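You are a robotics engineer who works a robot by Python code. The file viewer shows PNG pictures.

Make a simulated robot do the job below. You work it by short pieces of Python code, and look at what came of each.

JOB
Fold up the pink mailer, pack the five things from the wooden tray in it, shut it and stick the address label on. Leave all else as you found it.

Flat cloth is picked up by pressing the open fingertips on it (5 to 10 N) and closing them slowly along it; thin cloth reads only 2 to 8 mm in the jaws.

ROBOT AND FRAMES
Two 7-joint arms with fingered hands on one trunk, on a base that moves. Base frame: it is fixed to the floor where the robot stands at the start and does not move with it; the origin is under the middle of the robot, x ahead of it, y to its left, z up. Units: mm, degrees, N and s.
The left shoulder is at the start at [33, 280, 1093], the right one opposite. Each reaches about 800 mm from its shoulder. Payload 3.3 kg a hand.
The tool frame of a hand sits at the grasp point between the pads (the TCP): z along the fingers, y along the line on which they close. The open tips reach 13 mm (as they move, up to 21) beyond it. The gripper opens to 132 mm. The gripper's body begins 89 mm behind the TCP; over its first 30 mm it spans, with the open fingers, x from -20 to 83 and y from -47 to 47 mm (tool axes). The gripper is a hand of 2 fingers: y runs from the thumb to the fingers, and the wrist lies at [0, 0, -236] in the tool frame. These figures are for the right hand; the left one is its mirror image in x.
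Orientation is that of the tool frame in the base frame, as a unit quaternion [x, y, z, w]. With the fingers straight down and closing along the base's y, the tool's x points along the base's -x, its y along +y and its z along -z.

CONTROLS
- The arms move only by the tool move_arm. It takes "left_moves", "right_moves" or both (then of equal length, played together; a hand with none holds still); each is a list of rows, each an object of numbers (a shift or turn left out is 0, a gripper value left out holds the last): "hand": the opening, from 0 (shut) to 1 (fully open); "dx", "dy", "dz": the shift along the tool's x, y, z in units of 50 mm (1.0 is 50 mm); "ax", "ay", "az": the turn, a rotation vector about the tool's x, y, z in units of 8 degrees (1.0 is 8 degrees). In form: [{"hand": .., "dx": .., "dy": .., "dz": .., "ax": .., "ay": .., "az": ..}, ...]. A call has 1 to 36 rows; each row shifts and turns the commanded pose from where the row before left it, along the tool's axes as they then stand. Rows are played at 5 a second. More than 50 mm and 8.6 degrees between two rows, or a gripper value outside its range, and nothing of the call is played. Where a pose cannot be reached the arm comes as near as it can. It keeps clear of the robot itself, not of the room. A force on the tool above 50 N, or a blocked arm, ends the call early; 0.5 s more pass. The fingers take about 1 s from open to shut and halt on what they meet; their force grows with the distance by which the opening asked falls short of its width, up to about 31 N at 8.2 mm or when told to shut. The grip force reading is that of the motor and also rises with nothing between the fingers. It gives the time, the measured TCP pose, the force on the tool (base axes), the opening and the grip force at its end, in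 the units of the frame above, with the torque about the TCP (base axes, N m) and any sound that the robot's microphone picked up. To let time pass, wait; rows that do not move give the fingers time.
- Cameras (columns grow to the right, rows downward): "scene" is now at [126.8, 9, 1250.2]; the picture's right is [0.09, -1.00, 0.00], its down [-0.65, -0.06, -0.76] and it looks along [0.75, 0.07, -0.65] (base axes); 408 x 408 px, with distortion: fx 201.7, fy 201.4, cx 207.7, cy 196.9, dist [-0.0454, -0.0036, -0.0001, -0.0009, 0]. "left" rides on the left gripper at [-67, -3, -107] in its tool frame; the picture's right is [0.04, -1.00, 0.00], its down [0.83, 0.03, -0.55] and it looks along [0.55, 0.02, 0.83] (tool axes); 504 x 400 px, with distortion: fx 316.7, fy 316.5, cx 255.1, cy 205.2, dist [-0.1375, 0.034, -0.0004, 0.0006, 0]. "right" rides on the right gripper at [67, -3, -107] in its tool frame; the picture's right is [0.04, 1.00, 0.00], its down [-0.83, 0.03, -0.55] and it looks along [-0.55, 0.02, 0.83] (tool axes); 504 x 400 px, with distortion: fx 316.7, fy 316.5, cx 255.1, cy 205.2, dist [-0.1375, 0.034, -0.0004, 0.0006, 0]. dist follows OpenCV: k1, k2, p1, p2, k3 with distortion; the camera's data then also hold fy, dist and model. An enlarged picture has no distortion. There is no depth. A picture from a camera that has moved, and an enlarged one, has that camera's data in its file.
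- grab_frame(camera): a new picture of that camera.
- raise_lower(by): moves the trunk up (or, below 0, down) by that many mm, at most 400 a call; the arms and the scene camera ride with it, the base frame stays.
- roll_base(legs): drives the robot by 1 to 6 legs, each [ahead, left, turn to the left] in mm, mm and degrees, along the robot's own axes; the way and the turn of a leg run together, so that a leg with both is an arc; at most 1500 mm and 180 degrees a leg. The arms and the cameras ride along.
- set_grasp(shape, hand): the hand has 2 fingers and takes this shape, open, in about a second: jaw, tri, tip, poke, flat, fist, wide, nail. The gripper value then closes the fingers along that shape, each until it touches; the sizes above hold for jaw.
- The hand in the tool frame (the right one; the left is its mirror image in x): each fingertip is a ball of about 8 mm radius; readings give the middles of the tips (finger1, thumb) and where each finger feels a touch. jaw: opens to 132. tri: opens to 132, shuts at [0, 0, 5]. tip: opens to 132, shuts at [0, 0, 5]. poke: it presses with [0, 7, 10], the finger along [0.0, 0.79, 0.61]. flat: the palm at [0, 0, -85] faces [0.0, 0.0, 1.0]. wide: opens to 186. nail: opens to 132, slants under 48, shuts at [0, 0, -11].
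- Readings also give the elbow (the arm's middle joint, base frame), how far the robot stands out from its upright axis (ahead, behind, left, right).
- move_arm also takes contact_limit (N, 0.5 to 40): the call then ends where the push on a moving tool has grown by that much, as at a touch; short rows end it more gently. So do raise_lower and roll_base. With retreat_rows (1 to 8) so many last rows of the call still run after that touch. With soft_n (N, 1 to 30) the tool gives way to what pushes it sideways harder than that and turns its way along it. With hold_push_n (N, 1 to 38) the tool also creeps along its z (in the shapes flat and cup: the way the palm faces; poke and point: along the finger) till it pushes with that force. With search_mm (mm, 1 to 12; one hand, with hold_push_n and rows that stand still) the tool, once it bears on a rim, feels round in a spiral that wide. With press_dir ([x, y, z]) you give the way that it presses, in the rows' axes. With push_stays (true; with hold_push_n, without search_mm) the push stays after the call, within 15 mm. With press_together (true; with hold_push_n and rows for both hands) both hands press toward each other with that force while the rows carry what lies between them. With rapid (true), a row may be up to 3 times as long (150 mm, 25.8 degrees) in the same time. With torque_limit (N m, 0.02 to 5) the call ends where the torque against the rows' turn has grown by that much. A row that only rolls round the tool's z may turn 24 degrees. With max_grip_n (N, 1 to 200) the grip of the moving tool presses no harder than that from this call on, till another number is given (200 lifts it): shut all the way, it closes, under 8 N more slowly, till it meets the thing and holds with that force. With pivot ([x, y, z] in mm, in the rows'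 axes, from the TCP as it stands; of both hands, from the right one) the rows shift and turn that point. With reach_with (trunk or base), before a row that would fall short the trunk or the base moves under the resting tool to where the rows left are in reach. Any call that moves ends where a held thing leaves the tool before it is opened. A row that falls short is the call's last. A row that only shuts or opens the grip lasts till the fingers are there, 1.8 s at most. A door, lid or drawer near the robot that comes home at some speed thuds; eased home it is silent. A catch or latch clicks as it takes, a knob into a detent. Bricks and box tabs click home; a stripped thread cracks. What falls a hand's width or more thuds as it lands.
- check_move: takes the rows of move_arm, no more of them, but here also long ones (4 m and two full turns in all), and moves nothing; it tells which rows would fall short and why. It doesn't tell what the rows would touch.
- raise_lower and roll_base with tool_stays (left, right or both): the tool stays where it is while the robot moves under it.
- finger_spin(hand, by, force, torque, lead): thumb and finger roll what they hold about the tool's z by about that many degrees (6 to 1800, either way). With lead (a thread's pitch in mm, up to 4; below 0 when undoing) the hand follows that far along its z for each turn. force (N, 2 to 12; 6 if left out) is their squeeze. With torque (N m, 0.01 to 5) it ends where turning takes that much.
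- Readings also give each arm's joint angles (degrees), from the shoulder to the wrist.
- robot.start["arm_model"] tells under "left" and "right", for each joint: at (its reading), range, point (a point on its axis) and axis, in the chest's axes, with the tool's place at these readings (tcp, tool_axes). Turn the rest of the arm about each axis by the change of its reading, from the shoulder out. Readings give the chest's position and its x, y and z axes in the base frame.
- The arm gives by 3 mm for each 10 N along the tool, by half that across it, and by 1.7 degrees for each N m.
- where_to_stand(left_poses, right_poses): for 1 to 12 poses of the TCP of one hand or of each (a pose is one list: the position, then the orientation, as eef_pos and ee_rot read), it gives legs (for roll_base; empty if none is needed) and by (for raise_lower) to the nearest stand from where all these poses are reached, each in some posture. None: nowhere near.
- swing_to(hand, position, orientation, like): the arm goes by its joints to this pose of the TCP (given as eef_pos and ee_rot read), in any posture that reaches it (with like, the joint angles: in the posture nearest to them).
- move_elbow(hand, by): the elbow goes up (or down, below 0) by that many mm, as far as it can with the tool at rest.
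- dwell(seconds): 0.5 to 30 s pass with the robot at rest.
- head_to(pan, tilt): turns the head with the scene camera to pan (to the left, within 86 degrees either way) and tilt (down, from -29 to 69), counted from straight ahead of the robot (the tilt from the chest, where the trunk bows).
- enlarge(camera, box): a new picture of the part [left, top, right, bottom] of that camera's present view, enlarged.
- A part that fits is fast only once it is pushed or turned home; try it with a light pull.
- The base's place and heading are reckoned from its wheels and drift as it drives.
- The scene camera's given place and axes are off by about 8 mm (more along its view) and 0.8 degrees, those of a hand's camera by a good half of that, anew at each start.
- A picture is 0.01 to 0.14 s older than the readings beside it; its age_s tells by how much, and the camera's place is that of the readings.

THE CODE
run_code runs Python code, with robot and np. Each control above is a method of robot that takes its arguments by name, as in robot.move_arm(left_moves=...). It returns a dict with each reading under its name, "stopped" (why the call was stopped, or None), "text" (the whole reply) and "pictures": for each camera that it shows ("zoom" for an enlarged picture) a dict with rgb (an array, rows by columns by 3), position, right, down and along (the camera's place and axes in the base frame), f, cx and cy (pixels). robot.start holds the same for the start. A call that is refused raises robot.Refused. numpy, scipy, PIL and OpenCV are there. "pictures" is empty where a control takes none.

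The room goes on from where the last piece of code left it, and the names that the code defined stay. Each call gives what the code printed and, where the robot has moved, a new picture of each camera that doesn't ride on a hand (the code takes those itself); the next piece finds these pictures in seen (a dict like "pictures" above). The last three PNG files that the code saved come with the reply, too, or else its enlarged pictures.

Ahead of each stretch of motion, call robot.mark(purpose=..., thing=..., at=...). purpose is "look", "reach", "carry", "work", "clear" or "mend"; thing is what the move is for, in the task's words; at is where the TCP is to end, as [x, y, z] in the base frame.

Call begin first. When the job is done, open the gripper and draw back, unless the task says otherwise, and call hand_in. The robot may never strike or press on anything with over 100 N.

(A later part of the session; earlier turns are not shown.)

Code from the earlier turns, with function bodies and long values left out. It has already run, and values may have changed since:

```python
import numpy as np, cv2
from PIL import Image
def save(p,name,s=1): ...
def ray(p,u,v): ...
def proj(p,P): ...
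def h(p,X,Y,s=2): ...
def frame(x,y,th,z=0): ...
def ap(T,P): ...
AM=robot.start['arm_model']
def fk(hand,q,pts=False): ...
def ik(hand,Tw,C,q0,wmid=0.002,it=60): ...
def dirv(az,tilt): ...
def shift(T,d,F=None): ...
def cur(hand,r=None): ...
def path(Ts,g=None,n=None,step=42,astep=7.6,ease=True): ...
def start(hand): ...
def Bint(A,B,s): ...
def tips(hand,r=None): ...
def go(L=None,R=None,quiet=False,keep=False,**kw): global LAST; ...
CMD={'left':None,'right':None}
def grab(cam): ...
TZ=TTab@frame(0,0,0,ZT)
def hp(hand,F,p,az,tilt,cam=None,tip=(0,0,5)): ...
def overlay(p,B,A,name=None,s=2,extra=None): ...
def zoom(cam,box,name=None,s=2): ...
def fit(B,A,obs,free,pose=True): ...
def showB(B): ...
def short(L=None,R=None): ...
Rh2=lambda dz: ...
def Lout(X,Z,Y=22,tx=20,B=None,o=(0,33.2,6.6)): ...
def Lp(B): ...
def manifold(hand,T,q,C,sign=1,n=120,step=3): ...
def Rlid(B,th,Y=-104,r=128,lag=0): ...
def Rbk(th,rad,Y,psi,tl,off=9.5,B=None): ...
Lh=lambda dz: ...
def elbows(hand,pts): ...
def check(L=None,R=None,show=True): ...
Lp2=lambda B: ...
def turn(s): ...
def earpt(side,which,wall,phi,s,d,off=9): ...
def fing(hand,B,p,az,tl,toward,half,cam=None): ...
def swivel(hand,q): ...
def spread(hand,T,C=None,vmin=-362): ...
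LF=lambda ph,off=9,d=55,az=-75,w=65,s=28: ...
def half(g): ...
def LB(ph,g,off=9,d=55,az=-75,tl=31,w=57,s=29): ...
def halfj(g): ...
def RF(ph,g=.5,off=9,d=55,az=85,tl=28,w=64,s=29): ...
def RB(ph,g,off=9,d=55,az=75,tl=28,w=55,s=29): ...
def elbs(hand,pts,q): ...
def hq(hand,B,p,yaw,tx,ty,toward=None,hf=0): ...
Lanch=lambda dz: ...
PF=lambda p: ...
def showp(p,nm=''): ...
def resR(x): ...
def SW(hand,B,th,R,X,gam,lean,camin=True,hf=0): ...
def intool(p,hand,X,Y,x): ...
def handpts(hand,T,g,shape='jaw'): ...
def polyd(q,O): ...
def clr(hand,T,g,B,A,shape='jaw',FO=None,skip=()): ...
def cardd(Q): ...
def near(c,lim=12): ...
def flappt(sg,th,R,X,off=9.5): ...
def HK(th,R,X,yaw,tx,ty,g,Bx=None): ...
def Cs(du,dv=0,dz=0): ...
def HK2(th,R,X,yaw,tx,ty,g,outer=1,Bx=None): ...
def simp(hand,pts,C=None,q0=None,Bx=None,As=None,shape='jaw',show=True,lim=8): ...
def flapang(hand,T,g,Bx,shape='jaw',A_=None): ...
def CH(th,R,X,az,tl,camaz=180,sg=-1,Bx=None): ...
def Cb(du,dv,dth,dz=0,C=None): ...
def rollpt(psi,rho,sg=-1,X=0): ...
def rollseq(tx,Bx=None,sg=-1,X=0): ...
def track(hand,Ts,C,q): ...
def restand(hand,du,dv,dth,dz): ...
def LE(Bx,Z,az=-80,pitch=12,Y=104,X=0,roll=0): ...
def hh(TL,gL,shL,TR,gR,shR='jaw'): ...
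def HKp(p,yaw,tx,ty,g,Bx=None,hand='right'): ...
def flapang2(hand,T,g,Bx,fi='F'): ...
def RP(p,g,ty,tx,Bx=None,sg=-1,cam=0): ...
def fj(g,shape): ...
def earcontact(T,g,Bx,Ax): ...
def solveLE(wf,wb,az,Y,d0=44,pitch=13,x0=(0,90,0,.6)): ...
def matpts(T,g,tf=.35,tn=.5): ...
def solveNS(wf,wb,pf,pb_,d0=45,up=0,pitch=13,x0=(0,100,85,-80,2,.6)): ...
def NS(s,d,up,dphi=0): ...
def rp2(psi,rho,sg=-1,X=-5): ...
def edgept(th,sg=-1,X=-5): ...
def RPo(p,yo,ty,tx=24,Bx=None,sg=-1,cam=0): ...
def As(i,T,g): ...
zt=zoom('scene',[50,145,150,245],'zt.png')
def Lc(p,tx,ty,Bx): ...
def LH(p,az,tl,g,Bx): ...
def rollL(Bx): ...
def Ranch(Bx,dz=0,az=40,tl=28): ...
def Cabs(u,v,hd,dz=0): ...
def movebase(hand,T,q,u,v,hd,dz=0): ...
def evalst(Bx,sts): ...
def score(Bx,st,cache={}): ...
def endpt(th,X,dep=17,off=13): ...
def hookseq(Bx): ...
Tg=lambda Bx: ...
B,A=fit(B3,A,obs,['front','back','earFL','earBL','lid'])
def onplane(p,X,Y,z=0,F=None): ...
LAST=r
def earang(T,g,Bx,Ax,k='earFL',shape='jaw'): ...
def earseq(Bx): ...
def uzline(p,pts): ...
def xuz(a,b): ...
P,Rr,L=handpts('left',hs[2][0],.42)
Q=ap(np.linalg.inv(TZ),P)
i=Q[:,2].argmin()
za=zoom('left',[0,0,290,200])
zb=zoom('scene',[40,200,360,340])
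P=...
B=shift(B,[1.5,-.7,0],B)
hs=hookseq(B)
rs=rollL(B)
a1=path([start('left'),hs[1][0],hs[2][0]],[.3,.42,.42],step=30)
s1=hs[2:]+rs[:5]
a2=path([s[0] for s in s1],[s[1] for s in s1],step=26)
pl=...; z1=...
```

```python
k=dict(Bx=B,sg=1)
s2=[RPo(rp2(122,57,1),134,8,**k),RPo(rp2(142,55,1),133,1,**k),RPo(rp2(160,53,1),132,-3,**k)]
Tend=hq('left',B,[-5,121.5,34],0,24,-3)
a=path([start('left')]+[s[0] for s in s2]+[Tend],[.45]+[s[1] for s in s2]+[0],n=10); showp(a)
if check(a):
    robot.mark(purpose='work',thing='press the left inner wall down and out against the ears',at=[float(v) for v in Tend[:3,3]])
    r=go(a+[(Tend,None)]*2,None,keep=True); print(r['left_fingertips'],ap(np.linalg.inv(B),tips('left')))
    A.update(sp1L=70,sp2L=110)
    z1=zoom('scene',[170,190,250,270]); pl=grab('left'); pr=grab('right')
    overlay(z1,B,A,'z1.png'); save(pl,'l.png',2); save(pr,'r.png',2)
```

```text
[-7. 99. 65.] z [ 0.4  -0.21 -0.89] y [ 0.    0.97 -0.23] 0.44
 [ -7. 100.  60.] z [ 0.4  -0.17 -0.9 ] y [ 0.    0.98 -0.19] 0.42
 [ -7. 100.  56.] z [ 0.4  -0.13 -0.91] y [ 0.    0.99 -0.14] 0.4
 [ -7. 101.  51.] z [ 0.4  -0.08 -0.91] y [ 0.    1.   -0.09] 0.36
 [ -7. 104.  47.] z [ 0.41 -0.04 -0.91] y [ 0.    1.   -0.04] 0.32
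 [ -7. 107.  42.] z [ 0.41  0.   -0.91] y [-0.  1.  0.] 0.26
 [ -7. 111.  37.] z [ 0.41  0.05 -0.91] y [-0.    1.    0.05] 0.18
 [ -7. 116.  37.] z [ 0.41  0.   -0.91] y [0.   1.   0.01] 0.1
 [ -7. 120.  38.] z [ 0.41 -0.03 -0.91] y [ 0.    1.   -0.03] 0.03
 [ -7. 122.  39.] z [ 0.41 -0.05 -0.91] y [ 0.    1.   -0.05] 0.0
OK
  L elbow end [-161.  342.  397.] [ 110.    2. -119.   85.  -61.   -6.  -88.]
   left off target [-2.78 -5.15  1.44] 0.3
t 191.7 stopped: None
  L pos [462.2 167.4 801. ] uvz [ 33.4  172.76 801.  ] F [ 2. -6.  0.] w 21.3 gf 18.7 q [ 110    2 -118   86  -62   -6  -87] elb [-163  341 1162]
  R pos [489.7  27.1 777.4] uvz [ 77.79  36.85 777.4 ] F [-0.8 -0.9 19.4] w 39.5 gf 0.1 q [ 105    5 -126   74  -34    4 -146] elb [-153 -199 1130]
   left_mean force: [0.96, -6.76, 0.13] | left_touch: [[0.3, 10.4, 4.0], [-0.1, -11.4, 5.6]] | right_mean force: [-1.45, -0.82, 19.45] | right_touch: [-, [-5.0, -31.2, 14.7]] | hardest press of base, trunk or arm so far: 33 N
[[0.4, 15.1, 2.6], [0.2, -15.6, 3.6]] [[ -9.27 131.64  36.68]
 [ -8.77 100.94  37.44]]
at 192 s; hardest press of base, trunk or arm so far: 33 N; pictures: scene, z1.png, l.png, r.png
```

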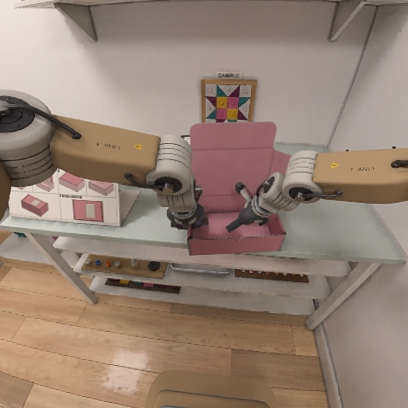

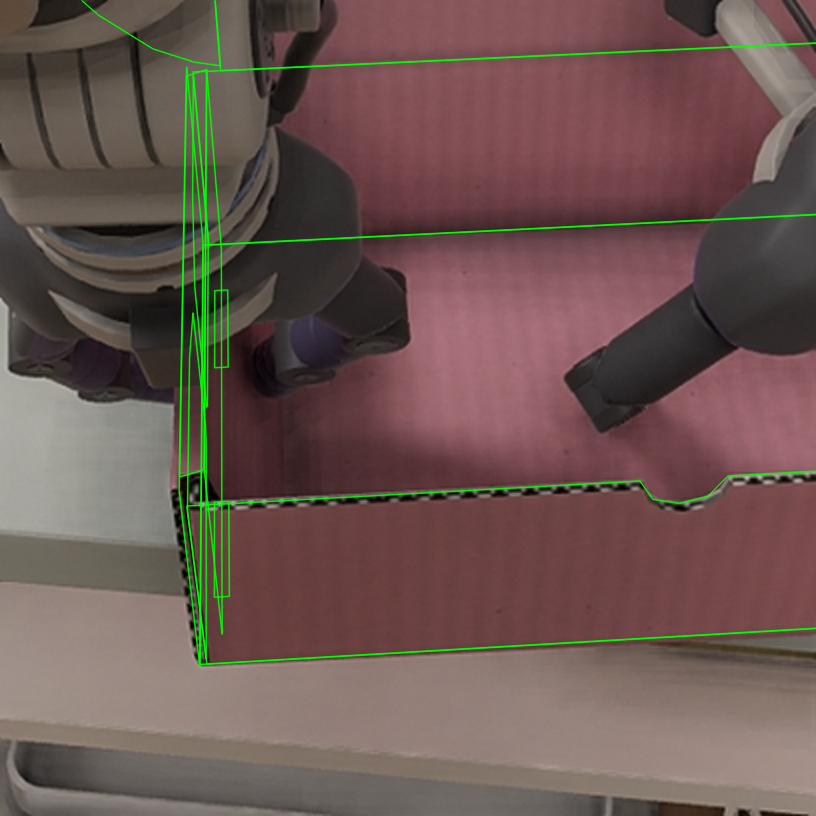

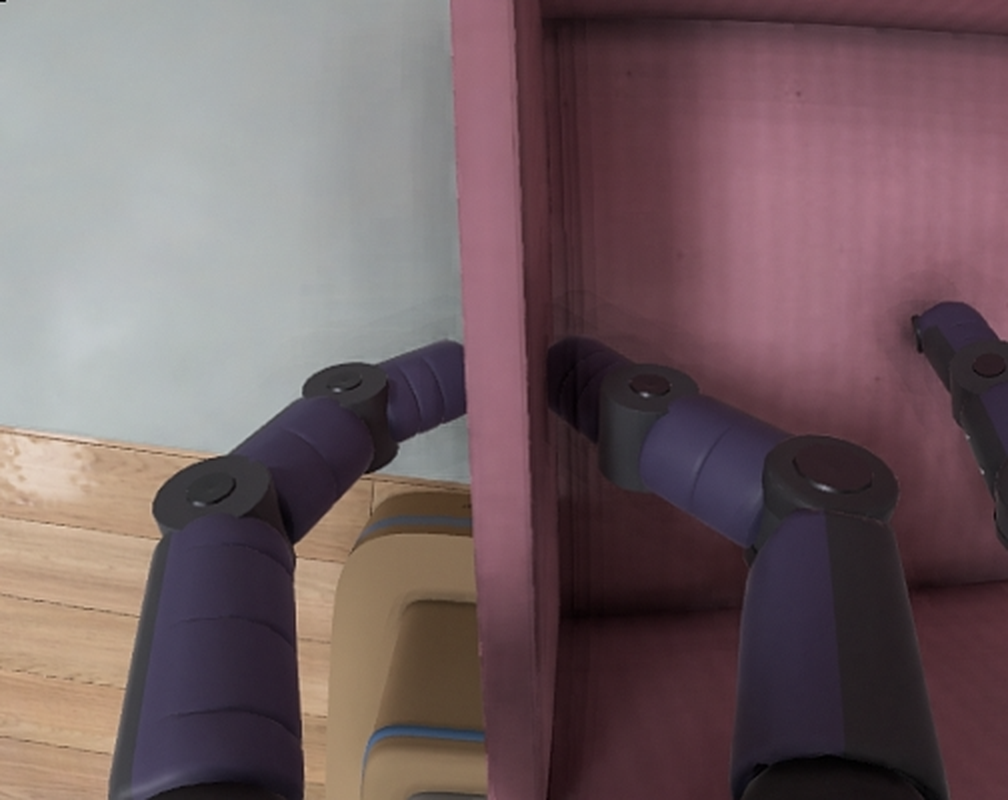

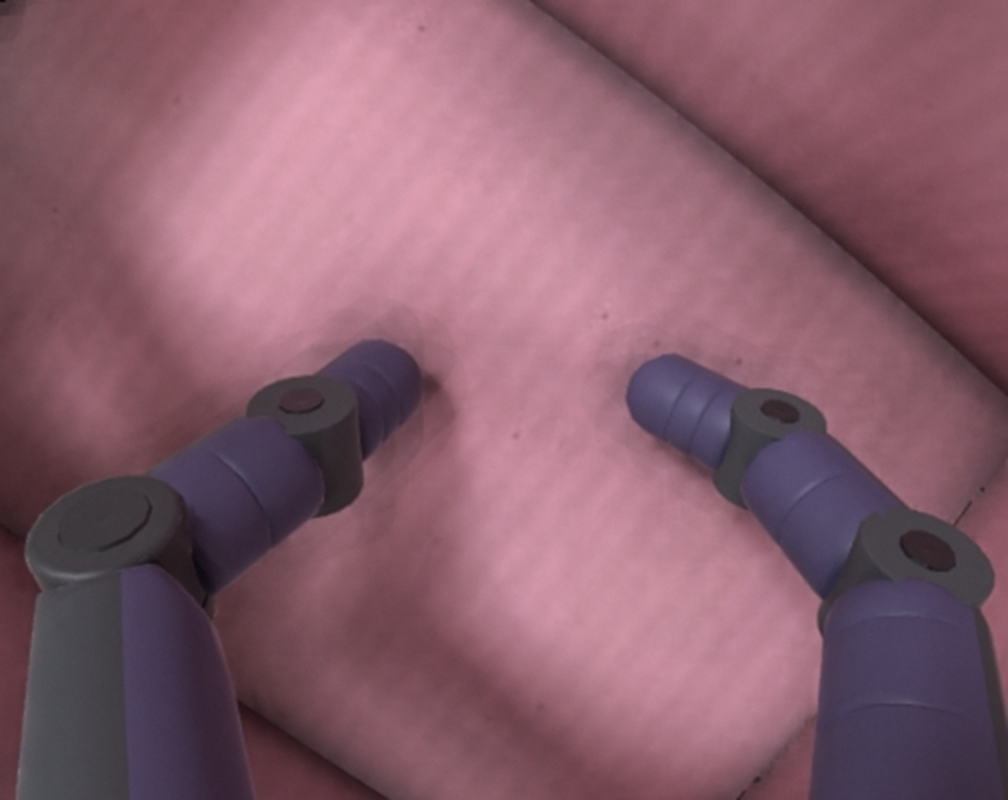

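```python
T1=hq('left',B,[-6,121,38.5],0,24,-9)
a=path([start('left'),T1],[0,0],n=3)+[(T1,0)]*2
r=go(a,None,keep=True,max_grip_n=200); print(r['left_fingertips'],ap(np.linalg.inv(B),tips('left')))
z1=zoom('scene',[170,190,250,270]); pl=grab('left'); overlay(z1,B,A,'z1.png'); save(pl,'l.png',2)
```

```text
left off target [ 0.5  -1.89 -3.42] 0.5
t 193.6 stopped: None
  L pos [464.5 170.6 800.6] uvz [ 35.29 176.21 800.6 ] F [ 0.4 -2.2 -1.8] w 14.2 gf 31.0 q [ 110    8 -117   91  -58   -9  -86] elb [-160  370 1156]
  R pos [489.3  27.1 778.3] uvz [ 77.39  36.81 778.3 ] F [-1.3 -0.6 18.8] w 39.6 gf 0.0 q [ 106    5 -126   75  -34    4 -146] elb [-154 -206 1135]
   left_mean force: [1.44, -2.71, -2.14] | left_touch: [[-0.4, 6.8, 4.8], [-0.2, -2.9, 0.8]] | right_mean force: [-1.79, -1.18, 19.66] | right_touch: [-, [-5.5, -30.3, 14.0]] | hardest press of base, trunk or arm so far: 33 N
[[0.0, 10.7, 3.8], [0.0, -8.0, 1.5]] [[ -6.08 129.87  34.57]
 [ -6.97 111.69  39.43]]
at 194 s; hardest press of base, trunk or arm so far: 33 N; pictures: scene, z1.png, l.png
```

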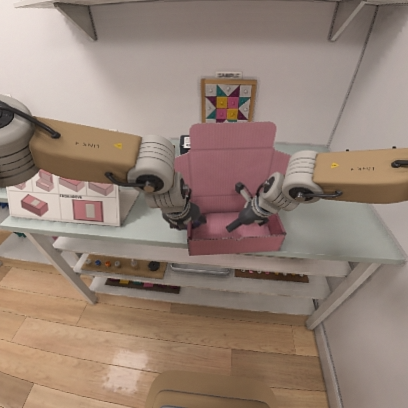

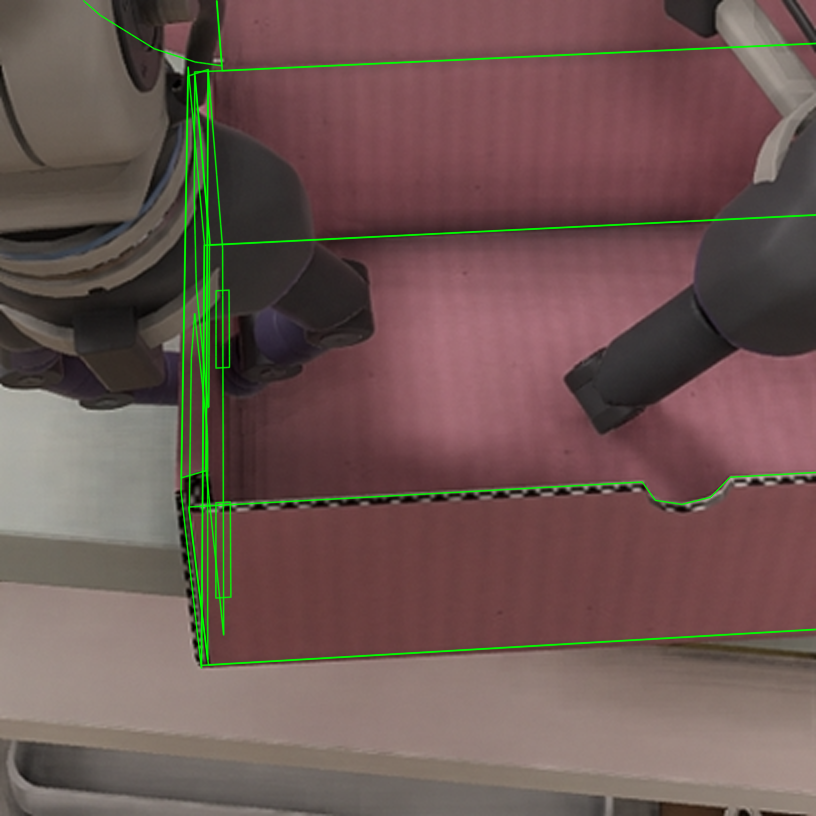

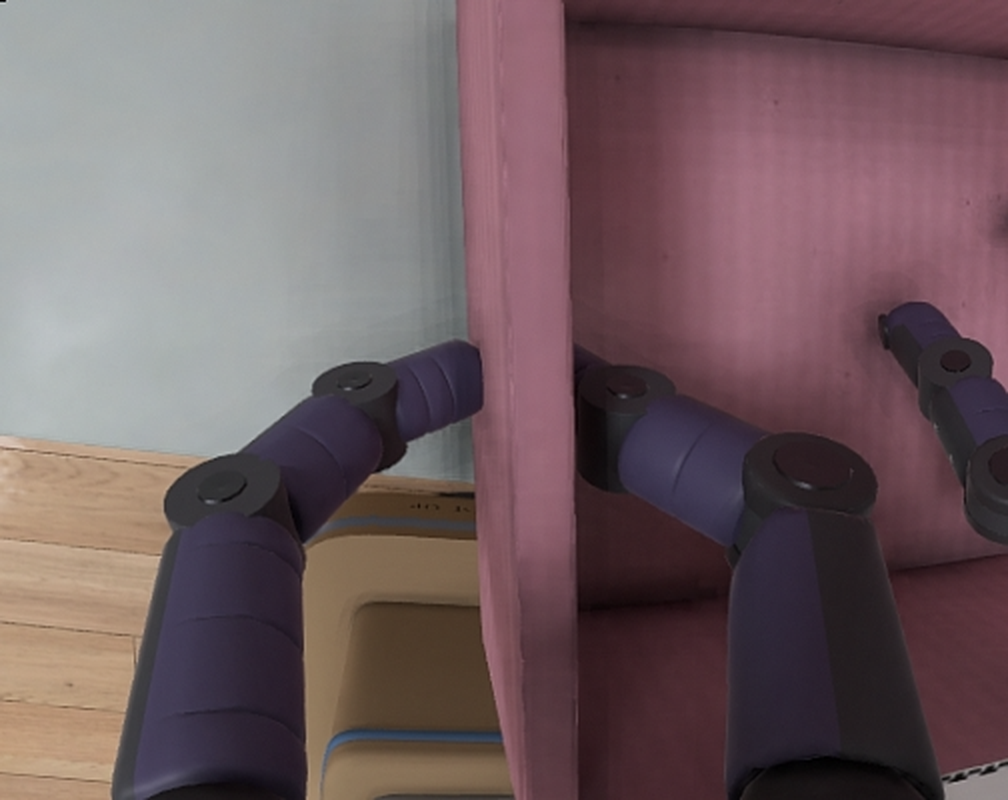

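```python
Tp=hq('left',B,[47,121.3,24],0,46,1)
a=path([start('left'),hq('left',B,[-4,121.3,30],0,26,0),Tp],[0,0,0],n=9,step=20)
simp('left',a[-2:],lim=14)
if check(a):
    robot.mark(purpose='work',thing='press the top of the left side wall down until its tabs click',at=[float(v) for v in Tp[:3,3]])
    r=go(a,None,keep=True,max_grip_n=7); print(ap(np.linalg.inv(B),tips('left')))
    if not r['stopped']:
        T1=start('left')
        r=go([(T1,None)]*6,None,hold_push_n=28,press_dir=[float(v) for v in T1[:3,:3].T@[0,0,-1.]]); print(ap(np.linalg.inv(B),tips('left')),r['left_moment'])
    z1=zoom('scene',[170,190,250,270]); pl=grab('left'); overlay(z1,B,A,'z1.png'); save(pl,'l.png',2)
```

```text
0 [ 37 121  28] [ 105   -5 -126   84  -62  -29  -80] e 0.0 elb [-158  307  369] sideL:-5(Ftip) inL:-3(Ttip) earBL:-3(Ftip) spL:3(palm) earFL:8(palm) base:13(Ttip) armcard 290
1 [ 43 121  27] [ 104   -5 -127   83  -62  -31  -80] e 0.0 elb [-158  305  366] sideL:-5(Ftip) inL:-3(Ttip) earBL:-3(Ftip) spL:1(palm) earFL:6(palm) base:13(Ttip) armcard 287
OK
  L elbow end [-159.  303.  368.] [ 105.   -6. -128.   83.  -61.  -30.  -80.]
   left off target [-2.09 -2.71  1.33] 0.5
t 195.8 stopped: None
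  L pos [513.3 171.2 789.8] uvz [ 83.65 182.76 789.8 ] F [-5.7 -1.9  0.4] w 12.9 gf 7.2 q [ 104   -6 -125   83  -63  -31  -81] elb [-160  302 1132]
  R pos [491.4  28.8 778.4] uvz [ 79.27  38.75 778.4 ] F [ 1.7  1.2 19.9] w 39.1 gf 0.0 q [ 104    4 -126   73  -33    4 -146] elb [-150 -200 1133]
   left_touch: [[0.3, 8.1, 3.8], [-0.7, -1.8, 1.9]] | right_touch: [-, [-5.2, -30.3, 14.9]] | hardest press of base, trunk or arm so far: 33 N
[[ 44.52 132.38  25.74]
 [ 42.27 110.63  27.57]]
   left off target [-2.39 -1.81 -5.77] 1.9
t 197.1 stopped: None
  L pos [513.  172.1 782.7] uvz [ 83.24 183.61 782.7 ] F [-3.4 -2.4 25.3] w 10.8 gf 6.7 q [ 102   -6 -125   80  -62  -30  -82] elb [-163  304 1122]
  R pos [491.3  28.4 778.4] uvz [ 79.22  38.34 778.4 ] F [ 4.2  2.5 19.4] w 39.3 gf 0.0 q [ 104    4 -126   73  -33    4 -146] elb [-151 -202 1130]
   left_mean force: [-4.08, -3.08, 16.41] | left_touch: [[0.0, 6.7, 4.5], [0.6, -2.1, 2.7]] | right_mean force: [4.16, 1.96, 19.32] | right_touch: [-, [-5.2, -31.0, 13.8]] | heard: click, click | hardest press of base, trunk or arm so far: 33 N
[[ 43.51 132.31  19.5 ]
 [ 43.39 110.7   19.57]] [0.25, 1.23, 0.27]
at 197 s; hardest press of base, trunk or arm so far: 33 N; pictures: scene, z1.png, l.png
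```

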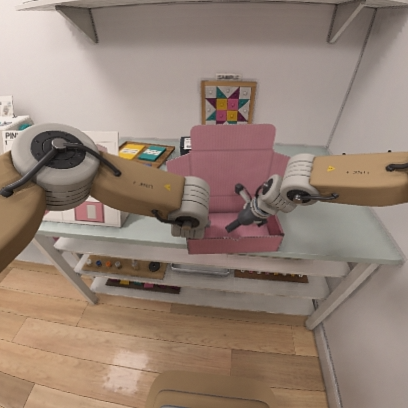

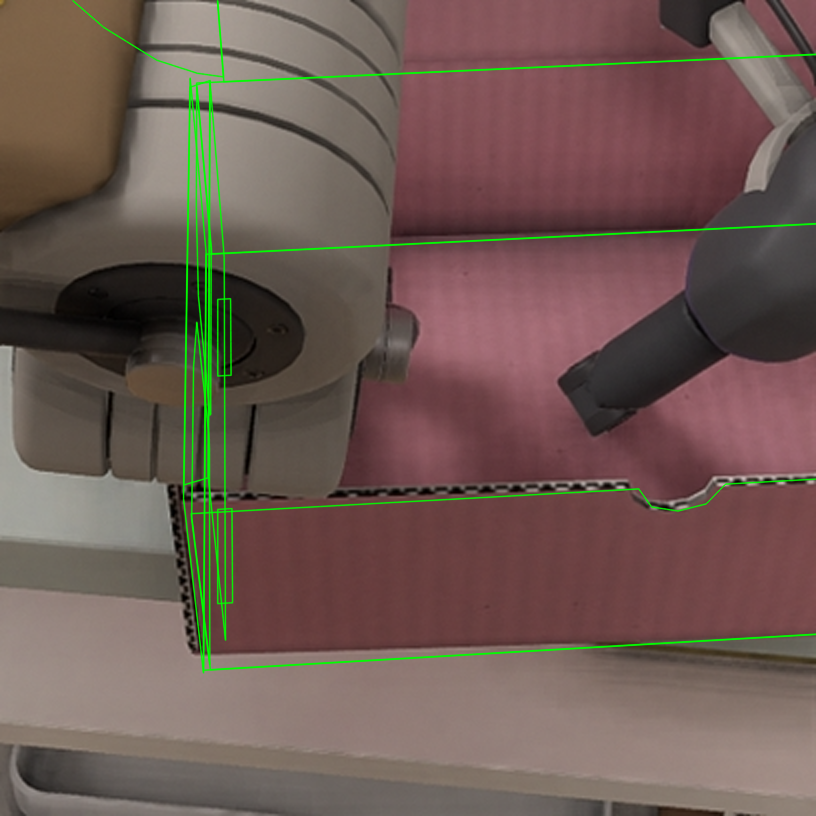

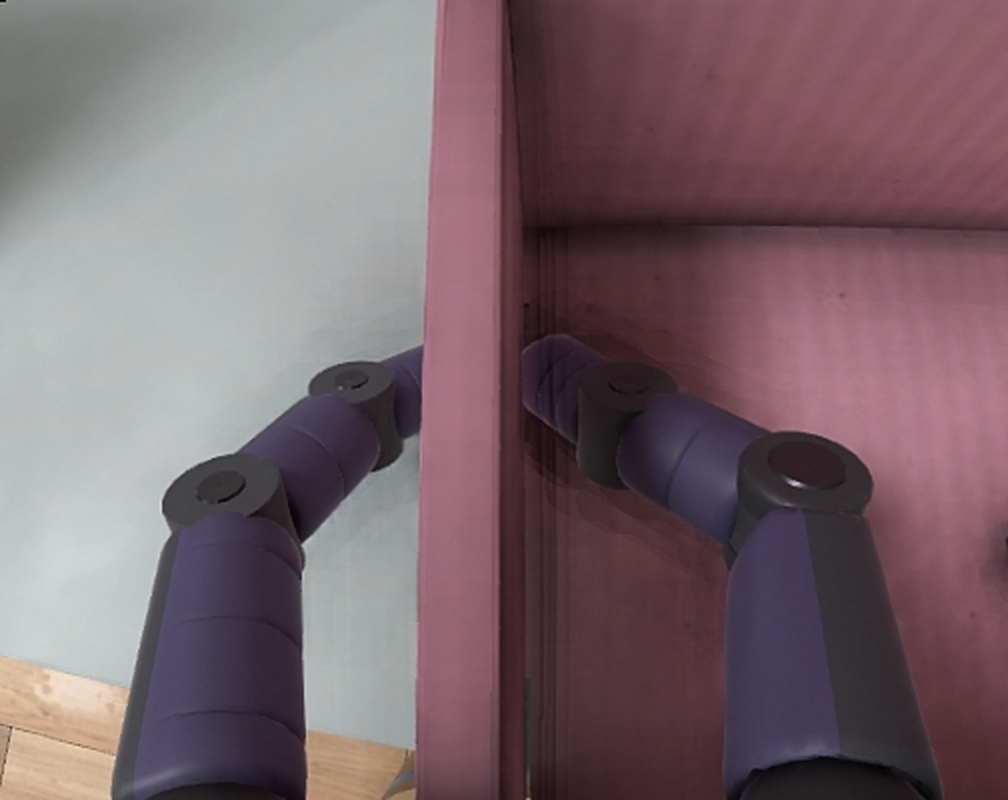

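```python
A.update(sp1L=87,sp2L=93,sideL=90,earFL=90,earBL=90,earFR=90,earBR=90)
def campic(hand,T,ref):
    """camera data of the hand camera for tool pose T (ref: a present picture of it)"""
    M=T@np.linalg.inv(cur(hand)); p=dict(ref); p['position']=ap(M,ref['position'])
    for k in ('right','down','along'): p[k]=M[:3,:3]@np.array(ref[k])
    return p
Told=Lhov=Lc([-62,185,112],14,16,TZ@frame(56,55,12)); Told=Told.copy(); Told[:3,3]=[391.9,226.5,877.6]
pold=campic('left',Told,grab('left'))
Rb=frame(*LAST['robot x, y, heading']); iR=np.linalg.inv(Rb)
def inR(p,X,Y,z):
    o,d=ray(*h(p,X,Y)); return ap(iR,o+d*(z-o[2])/d[2]).round()
for z in (200,250,300,350):
    print(z,'front: left cam',inR(pold,430,372,z),'scene',inR(zb,430,659,z),'| sides left cam',inR(pold,250,600,z),inR(pold,606,440,z),'scene',inR(zb,268,765,z),inR(zb,617,805,z))
print([l for l in robot.start['text'].split('\n') if 'stands' in l])
zs=zoom('scene',[270,220,408,358],'zs.png'); zs2=zoom('scene',[0,200,150,350],'zs2.png')
```

```text
200 front: left cam [260.  40. 200.] scene [258.  29. 200.] | sides left cam [-90. 256. 200.] [ 181. -232.  200.] scene [122. 252. 200.] [ 133. -243.  200.]
250 front: left cam [273.  49. 250.] scene [252.  28. 250.] | sides left cam [-55. 251. 250.] [ 199. -205.  250.] scene [122. 240. 250.] [ 133. -231.  250.]
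300 front: left cam [286.  58. 300.] scene [246.  27. 300.] | sides left cam [-20. 247. 300.] [ 217. -179.  300.] scene [122. 229. 300.] [ 132. -219.  300.]
350 front: left cam [299.  68. 350.] scene [240.  27. 350.] | sides left cam [ 15. 243. 350.] [ 235. -152.  350.] scene [123. 217. 350.] [ 132. -206.  350.]
['stands out: [452.0, 280.0, 429.0, 335.0]']
at 197 s; hardest press of base, trunk or arm so far: 33 N; pictures: zs.png, zs2.png
```

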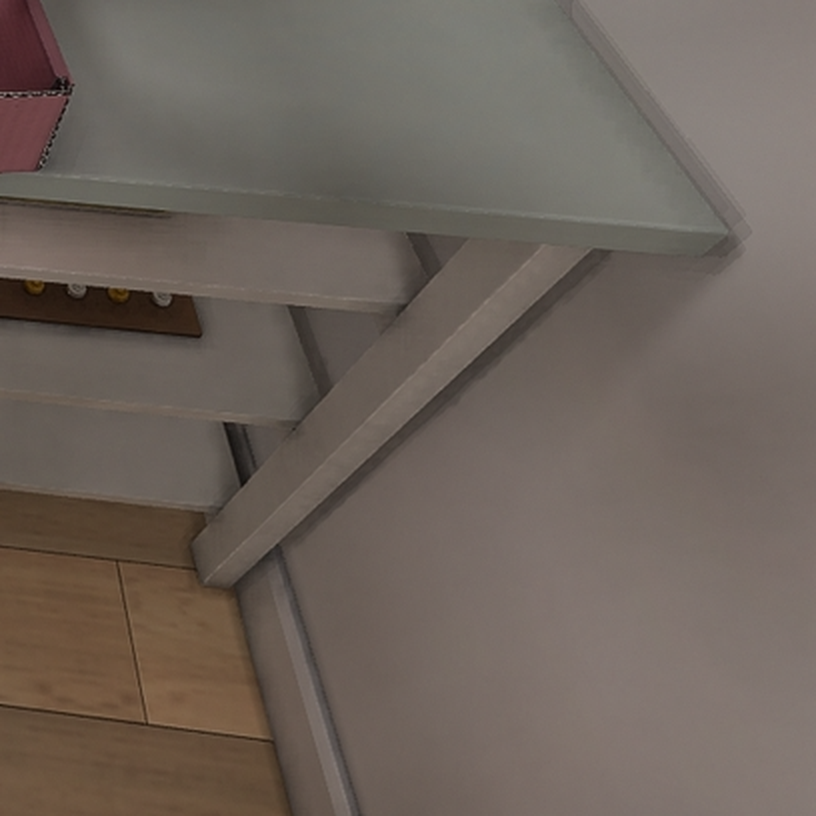

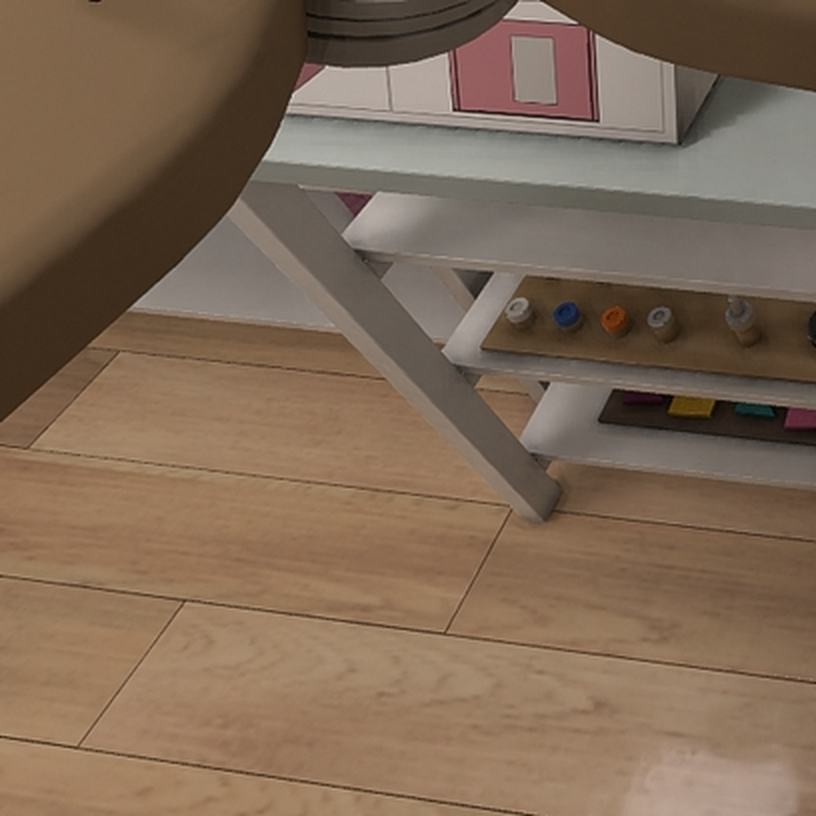

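```python
for ea,eb in (([(10,128),(900,440)],[(10,277),(390,312)]),([(10,307),(900,530)],[(10,398),(290,426)]),([(10,392),(900,578)],[(10,488),(210,510)])): print('shelf u,Z',xuz(uzline(za,ea),uzline(zs,eb)))
print('legs',onplane(zs,205,585,-761),onplane(zs,236,588,-761),onplane(zs2,545,522,-761),'table corner',onplane(zs,735,233))
# items from the earlier zoom (zt): top corners and the bottom of the near corner give the height
def heightof(p,top_,bot,z0):
    P=onplane(p,*bot,z0); o,d=ray(*h(p,*top_)); o=ap(np.linalg.inv(TZ),o); d=TZ[:3,:3].T@d; t=((P-o)[:2]@d[:2])/(d[:2]@d[:2]); return (o+d*t)[2]-z0
for nm,tp,bt,cs in (('teal',(497,301),(498,318),[(321,306),(497,301),(566,170),(411,175)]),('blue',(464,402),(465,413),[(278,416),(464,402),(485,349),(309,354)]),('red',(378,526),(381,541),[(378,526),(422,451),(271,449)]),('yellow',(256,338),(256,342),[(256,338),(349,186),(204,196)])):
    hh_=heightof(zt,tp,bt,8); P=np.array([onplane(zt,*c,8+hh_) for c in cs]); print(nm,'h',round(hh_,1),P[:,:2].round(),np.linalg.norm(np.diff(P,axis=0),axis=1).round())
print('tray',[onplane(zt,*c,16)[:2].round() for c in [(478,562),(645,149),(200,167),(303,572)]],heightof(zt,(400,570),(402,592),0))
```

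```text
shelf u,Z [  79.77 -254.06]
shelf u,Z [  80.73 -463.22]
shelf u,Z [  75.95 -656.8 ]
legs [  39.59 -417.38 -761.  ] [  39.87 -449.05 -761.  ] [  54.02  811.27 -761.  ] table corner [  -5.19 -437.97    0.  ]
teal h 9.8 [[463. 503.]
 [444. 416.]
 [570. 391.]
 [587. 477.]] [ 89. 128.  87.]
blue h 6.1 [[378. 508.]
 [367. 424.]
 [408. 419.]
 [426. 503.]] [85. 42. 86.]
red h 8.1 [[283. 448.]
 [331. 437.]
 [351. 504.]] [49. 70.]
yellow h 2.1 [[454. 534.]
 [598. 515.]
 [608. 593.]] [145.  79.]
tray [array([249., 404.]), array([586., 349.]), array([632., 599.]), array([262., 474.])] 11.446338181670285
at 197 s; hardest press of base, trunk or arm so far: 33 N; pictures: none, as the robot has not moved
```

```python
def armclear(hand,q,C):
    P=ap(np.linalg.inv(TZ)@C,np.array(fk(hand,q,True)[1])); pts=np.r_[np.linspace(P[1],P[3],7),np.linspace(P[3],P[4],8)[1:],P[5:7]]; rad=np.r_[np.full(7,62.),np.linspace(62,50,8)[1:],45,45]
    return (cardd(pts)-rad).min(),(pts[:,2]-rad)[pts[:,0]>-60].min() if (pts[:,0]>-60).any() else 999
def spread2(hand,T,C,mg=6):
    rg=np.array(AM[hand]['range']); rng=np.random.default_rng(1); sol={}
    for i in range(8):
        q,e=ik(hand,T,C,rng.uniform(rg[:,0],rg[:,1])*.6+.4*np.array([95,20,-105,85,-40,0,0]),it=50)
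        if e>0.5 or int(swivel(hand,q)//10) in sol: continue
        for qq in [q]+manifold(hand,T,q,C,1,n=45,step=8)+manifold(hand,T,q,C,-1,n=45,step=8):
            k=int(swivel(hand,qq)//10); m=np.minimum(qq-rg[:,0],rg[:,1]-qq).min(); c=armclear(hand,qq,C)
            ch='c' if min(c)<15 else ('l' if m<mg else 'O')
            if k not in sol or 'clO'.index(ch)>'clO'.index(sol[k]): sol[k]=ch
    s=''.join(sol.get(k,'.') for k in list(range(0,24))); return s[:9]+'|'+s[9:18]+'|'+s[18:]
def GP(p,yaz,tilt,cam=1,F=None):
    """left hand, y horizontal; fingers lean toward azimuth yaz (square to y); cam=1: camera on the far (upper) side"""
    F=TZ if F is None else F; return hp('left',F,p,yaz,tilt,cam=cam*dirv(yaz,tilt+90))
def shoulder_stand(su,sv,hd):
    c,s=np.cos(np.radians(hd)),np.sin(np.radians(hd)); return (su-(33*c-280*s),sv-(33*s+280*c),hd)
def support(hd): a=np.radians(abs(hd)); return 170*abs(np.cos(a))+155*abs(np.sin(a))+112
BP=TZ@frame(130,60,-25)
for hd,sv,dz in ((-60,330,60),(-60,300,120),(-75,320,100),(-45,330,60)):
    u=45-support(hd); su=u+33*np.cos(np.radians(hd))-280*np.sin(np.radians(hd)); st=shoulder_stand(su,sv,hd); C=Cabs(*st,dz); print(np.round(st),dz,'shoulder u',round(su))
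    for n,T in (('teal',GP([510,447,14],-10,12)),('teal-',GP([510,447,14],-10,12,-1)),('yellow',GP([500,565,14],-8,10)),('purple',GP([365,600,14],-10,0)),('red',GP([320,478,14],76,8)),('red-',GP([320,478,14],76,8,-1)),('box',GP([0,0,20],0,12,1,BP)),('box-',GP([0,0,20],0,12,-1,BP)),('boxhi',GP([-10,0,120],0,12,1,BP))):
        print('  ',n.ljust(7),spread2('left',T,C))
```

```text
[-286.  219.  -60.] 60 shoulder u -27
   teal    .........|..lOl....|llOOOO
   teal-   ccO......|.OOOOOOOO|O..O..
   yellow  .........|.......OO|OcO...
   purple  .........|lOOOOOOOO|OOOOl.
   red     .........|OOOOOOOOO|OOOOOO
   red-    .........|lOOOOOOOO|OOOOl.
   box     .........|.OOOO....|......
   box-    .........|.OOOll...|......
   boxhi   .........|.lOOOl...|......
[-286.  189.  -60.] 120 shoulder u -27
   teal    .........|.....OOOl|......
   teal-   O........|.....OOO.|O.....
   yellow  .........|.........|......
   purple  .........|.....OOO.|......
   red     ........O|OOOOOOOOO|OOOOOO
   red-    cccc....l|OOOOOOOOO|OOO...
   box     OOOOlll..|lOOOl....|......
   box-    OOOOlll..|lOOOO....|......
   boxhi   .........|.lOOO....|......
[-261.  279.  -75.] 100 shoulder u 18
   teal    cc.......|.OOOOOOOO|OOO...
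   teal-   .........|..OOOOOOO|OO....
   yellow  ccOO.....|.....OOO.|...O..
   purple  .........|..OO.....|.lOOl.
   red     ........O|OOOOOOOOO|OOOOOO
   red-    c........|....lOOOO|OOOOOO
   box     llll.....|.OOOl....|......
   box-    llll.....|lOOOl....|......
   boxhi   .........|.lOOO....|......
[-297.  155.  -45.] 60 shoulder u -75
   teal    .........|.........|......
   teal-   .........|.........|......
   yellow  .........|.........|......
   purple  .........|.......OO|l.....
   red     .........|.OOOOOOOO|OOOOOO
   red-    .........|.OOOOOOOO|OOOl..
   box     .........|lOOOOl...|......
   box-    .........|lOOOOl...|......
   boxhi   .........|.lOOOO...|......
at 197 s; hardest press of base, trunk or arm so far: 33 N; pictures: none, as the robot has not moved
```

```python
z1=zoom('scene',[170,110,300,270])
B=shift(B,[0,0,0]); 
obs=[(z1,0,0,'base',0,0)]
overlay(z1,B,A,'z1.png')
```

```text
at 197 s; hardest press of base, trunk or arm so far: 33 N; pictures: z1.png
```

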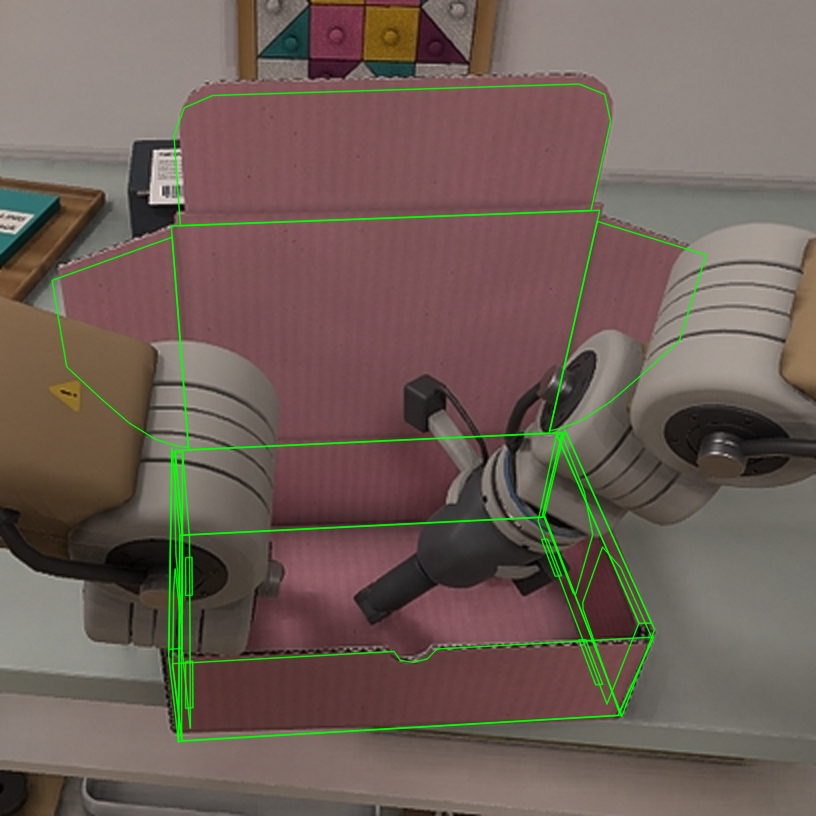

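```python
B,A=fit(B,A,[(z1,171,655,'front',-156.4,123.3),(z1,175,731,'front',-80.2,123.3),(z1,649,634,'front',-156.4,-123.3),(z1,620,714,'front',-80.2,-123.3),(z1,57,268,'wingL',281.4,181.6),(z1,600,206,'lid',309,-114.8),(z1,178,214,'lid',309,114.8),(z1,410,660,'front',-145.5,0)],['front','lid'])
tm=ap(np.linalg.inv(B),tips('left')).mean(0); print(tm)
BP=TZ@frame(130,60,-25); BPc=TZ@frame(130,60,-27.5)
Tg=lambda Bx,p=46:hq('left',Bx,[tm[0],tm[1],29],0,p,1)
CMD['left']=shift(cur('left'),[0,0,-7.5]); CMD['right']=shift(cur('right'),[0,0,-6.])
a0=path([start('left'),Tg(B)],[0,0],n=3,ease=False)
a1=path([Tg(Bint(B,BPc,s),46+4*s) for s in np.linspace(0,1,6)],[0]*6,n=13)
a=a0+[(Tg(B),0)]*2+a1
Rpark=hp('right',TZ,[-70,-110,150],15,28,cam=dirv(15,118))
TsR=[start('right'),shift(start('right'),[-8,-5,60],B),hp('right',B,[-35,-60,135],25,28,cam=dirv(25,118)),Rpark]
b=path(TsR,[.3]*4,n=9); b+=[(Rpark,None)]*(len(a)-9)
simp('right',b[:9],lim=20); simp('left',a1[::3],lim=-9); print(check(a,b))
```

```text
res mm [0.66 2.72 1.5  2.38 1.47 1.12 1.83 1.29]
box at u,v [64.74 58.77] angle 7.8
{'front': np.float64(86.1), 'lid': np.float64(-3.3)}
[ 37.79 123.2   19.54]
0 [ 10 -23  34] [ 106    4 -125   73  -34    5 -146] e 0.0 elb [-156 -204  380] base:18(Ttip)
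1 [  4 -27  70] [ 111    7 -123   78  -37    6 -144] e 0.0 elb [-162 -215  406] 
2 [-10 -38 107] [ 117    9 -121   84  -43    7 -138] e 0.0 elb [-171 -227  435] 
3 [-31 -56 136] [ 122   13 -119   92  -47    6 -131] e 0.0 elb [-183 -247  458] 
4 [-55 -75 144] [ 124   17 -117  100  -51    3 -123] e 0.0 elb [-193 -266  469] 
5 [-83 -95 150] [ 127   21 -116  110  -54    0 -115] e 0.0 elb [-204 -286  479] 
6 [-115 -118  153] [ 130   25 -116  120  -57   -2 -107] e 0.0 elb [-217 -307  487] 
7 [-143 -138  154] [ 133   29 -116  128  -60   -4  -99] e 0.0 elb [-230 -324  494] 
8 [-159 -149  154] [ 135   31 -116  132  -61   -4  -95] e 0.0 elb [-237 -333  497] 
0 [ 41 122  32] [ 104   -3 -126   84  -58  -32  -86] e 0.0 elb [-160  316  370]  armcard 283
1 [ 76 112  32] [ 104    1 -131   80  -42  -29 -104] e 0.0 elb [-158  337  369] earBL:-9(Fdist) armcard 253
2 [110 100  32] [ 103    2 -135   72  -27  -22 -119] e 0.0 elb [-157  347  362] lid:-12(cam) back:-11(Tmid) wingL:-9(cam) armcard 227
3 [142  85  32] [  99    2 -139   60  -16  -10 -130] e 0.0 elb [-156  345  343] wingL:-23(palm) lid:-10(Tprox) back:-10(Tprox) armcard 204
4 [164  73  32] [  95   -1 -141   45   -9    2 -137] e 0.0 elb [-157  334  318] wingL:-23(palm) lid:-22(palm) armcard 191
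OK
  R elbow min v -333.0 end [-237. -333.  497.] [ 135.   31. -116.  132.  -61.   -4.  -95.]
  L elbow end [-157.  334.  319.] [  95.   -1. -142.   45.   -8.    2. -136.]
True
at 197 s; hardest press of base, trunk or arm so far: 33 N; pictures: scene
```

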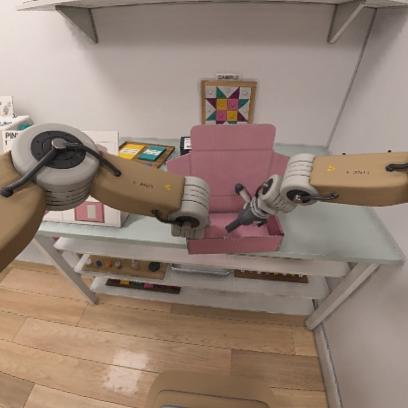

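```python
robot.mark(purpose='carry',thing='slide the folded mailer fully onto the table',at=[float(v) for v in a[-1][0][:3,3]])
r=go(a,b,keep=True,max_grip_n=200)
z1=zoom('scene',[150,100,330,280]); pl=grab('left'); pr=grab('right')
overlay(z1,BP,A,'z1.png'); overlay(pl,BP,A,'l.png'); overlay(pr,BP,A,'r.png');
```

```text
left off target [-0.18  0.84  1.49] 0.9
   right off target [ 0.01  2.88 -1.51] 1.4
t 201.8 stopped: None
  L pos [641.9 126.8 794.7] uvz [216.7  154.36 794.7 ] F [-2.4 -0.1  4. ] w 8.2 gf 30.9 q [  95    4 -130   51  -14   -3 -146] elb [-155  357 1078]
  R pos [322.8 -98.1 913.9] uvz [ -72.61 -107.75  913.9 ] F [-0.1  0.1  0.6] w 39.1 gf 0.1 q [ 137   29 -115  134  -62   -3  -93] elb [-238 -320 1262]
   left_touch: [[-0.5, 8.2, 3.4], [-0.3, -1.5, 2.6]] | hardest press of base, trunk or arm so far: 33 N
at 202 s; hardest press of base, trunk or arm so far: 33 N; pictures: scene, z1.png, l.png, r.png
```

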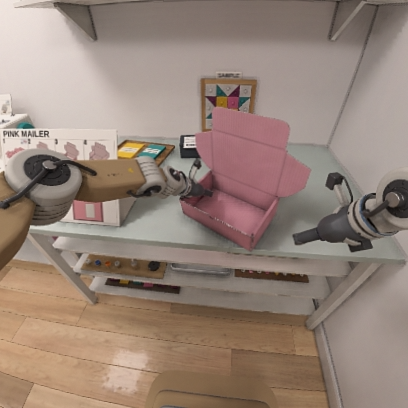

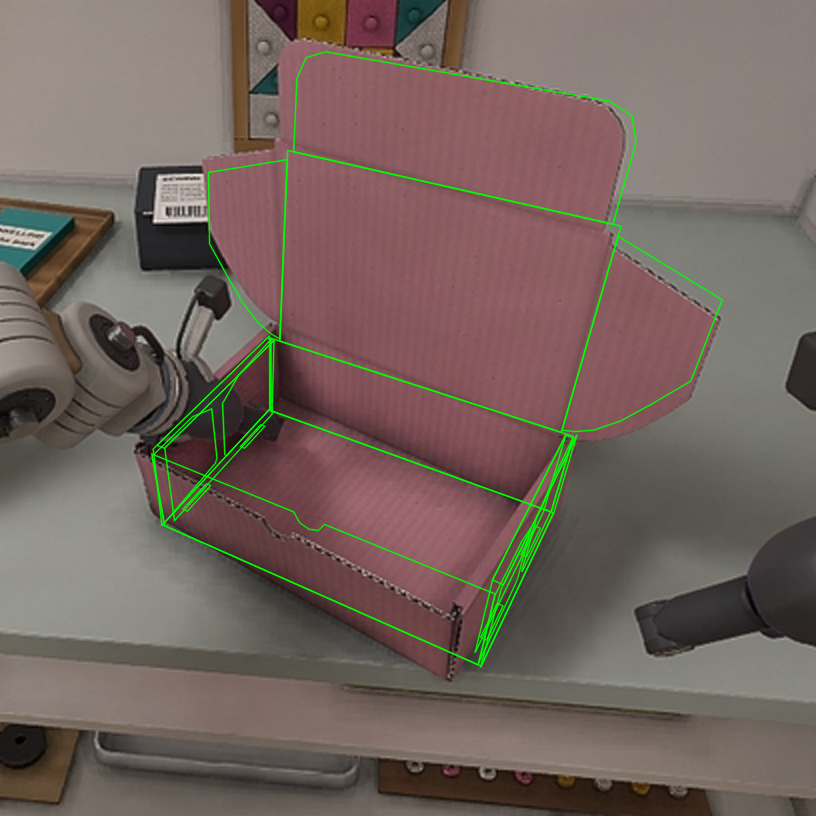

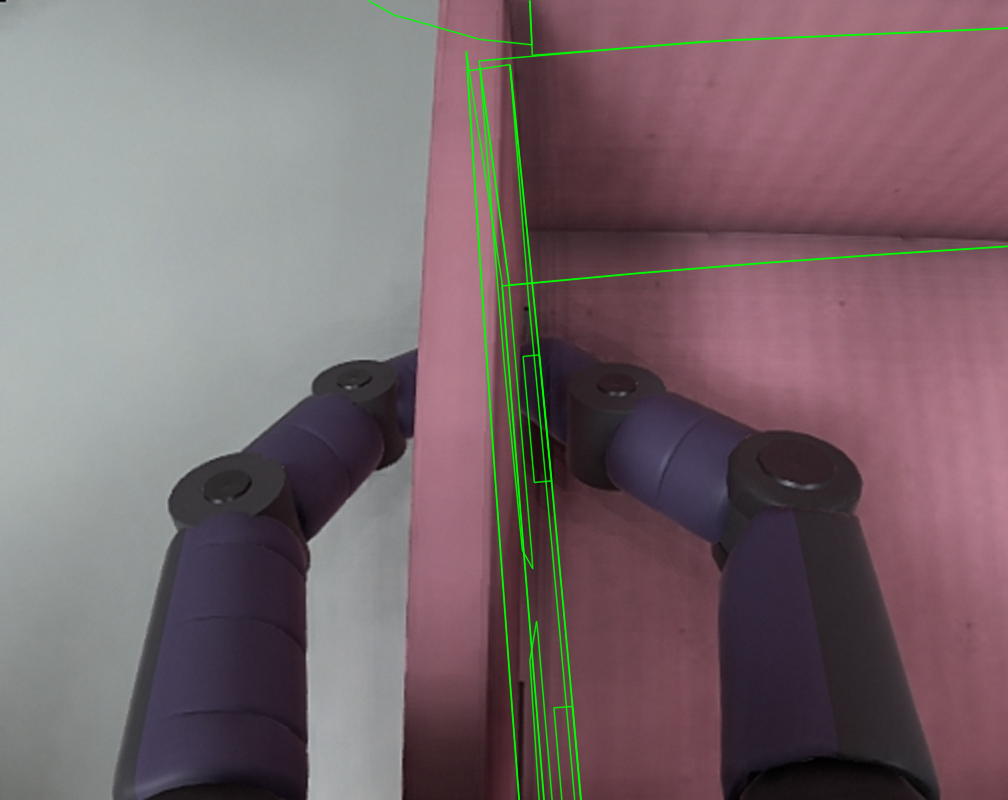

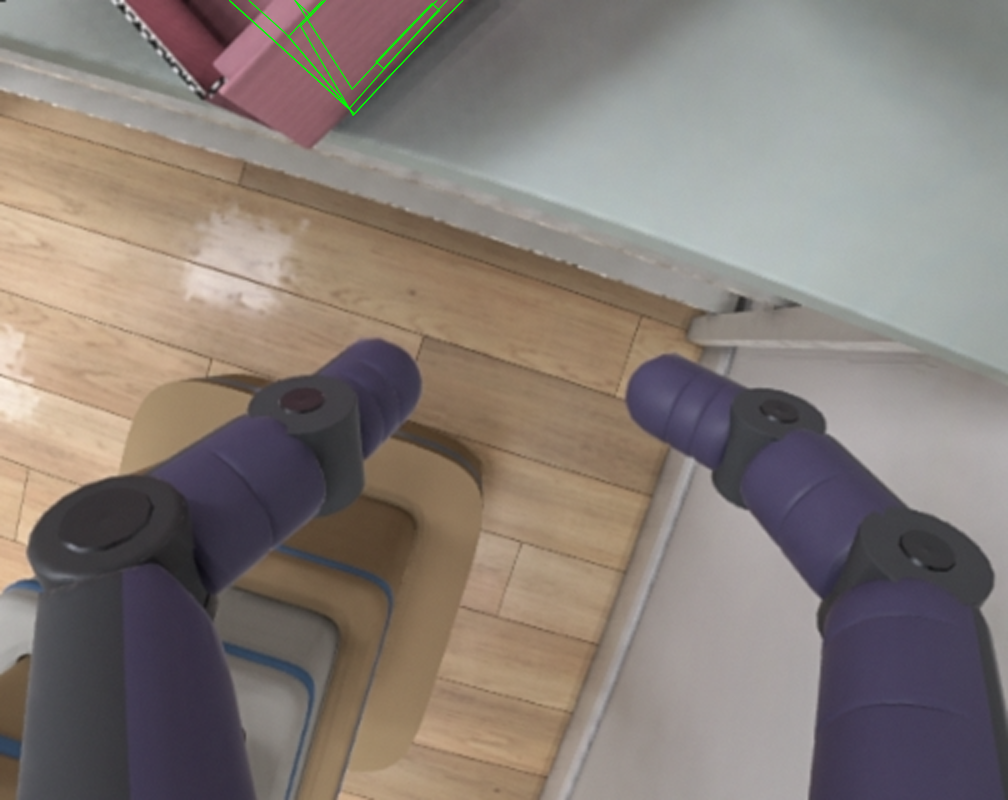

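```python
Tset=hq('left',TZ@frame(139,58,-22.5),[tm[0],tm[1],20.5],0,48,1)
a1=path([start('left'),Tset],[0,0],n=5)
Bq=TZ@frame(137,58,-26)
Tup=hq('left',Bq,[5,126,125],0,36,-4)
a2=[(Tset,.22)]+path([Tset,shift(Tset,[-18,0,40],Bq),Tup],[.22,.25,.25],n=5)
simp('left',a2,Bx=Bq,lim=12)
if check(a1+a2):
    r=go(a1,None,keep=True)
    z1=zoom('scene',[150,100,330,280]); overlay(z1,Bq,A,'z1.png')
```

```text
0 [ 28 126  24] [  93    0 -129   44  -20   -2 -143] e 0.0 elb [-154  335  307] spL:-4(palm) inL:-4(palm) sideL:-3(palm) earFL:-1(palm) base:10(Ttip) earBL:11(Ttip) armcard 200
1 [ 19 126  40] [  97    3 -128   52  -21   -5 -142] e 0.0 elb [-153  350  326] inL:7(Ttip) earBL:11(Ttip) armcard 199
2 [  9 126  69] [ 102    6 -127   59  -24   -5 -140] e 0.0 elb [-154  365  353] inL:8(Ttip) spL:11(Tdist) armcard 201
3 [  5 126  96] [ 106    5 -126   55  -30    6 -140] e 0.0 elb [-156  360  374]  armcard 200
4 [  2 126 118] [ 108    3 -126   48  -34   17 -141] e 0.0 elb [-158  347  384]  armcard 201
5 [  2 126 129] [ 109    0 -127   42  -36   24 -142] e 0.0 elb [-159  335  387]  armcard 201
OK
  L elbow end [-159.  335.  387.] [ 109.    0. -127.   42.  -36.   24. -142.]
   left off target [1.48 1.87 0.55] 1.6
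t 203.7 stopped: None
  L pos [644.8 132.9 785.4] uvz [218.84 160.77 785.4 ] F [0.9 0.3 0.8] w 8.3 gf 30.5 q [  94    2 -129   50  -18   -6 -143] elb [-155  349 1076]
  R pos [323.1 -98.  913.4] uvz [ -72.32 -107.62  913.4 ] F [-0.5 -0.6 -0.5] w 39.1 gf 0.1 q [ 137   29 -115  134  -62   -3  -92] elb [-238 -320 1262]
   left_touch: [[0.4, 8.1, 3.1], [0.4, -1.8, 2.8]] | hardest press of base, trunk or arm so far: 33 N
at 204 s; hardest press of base, trunk or arm so far: 33 N; pictures: scene, z1.png
```

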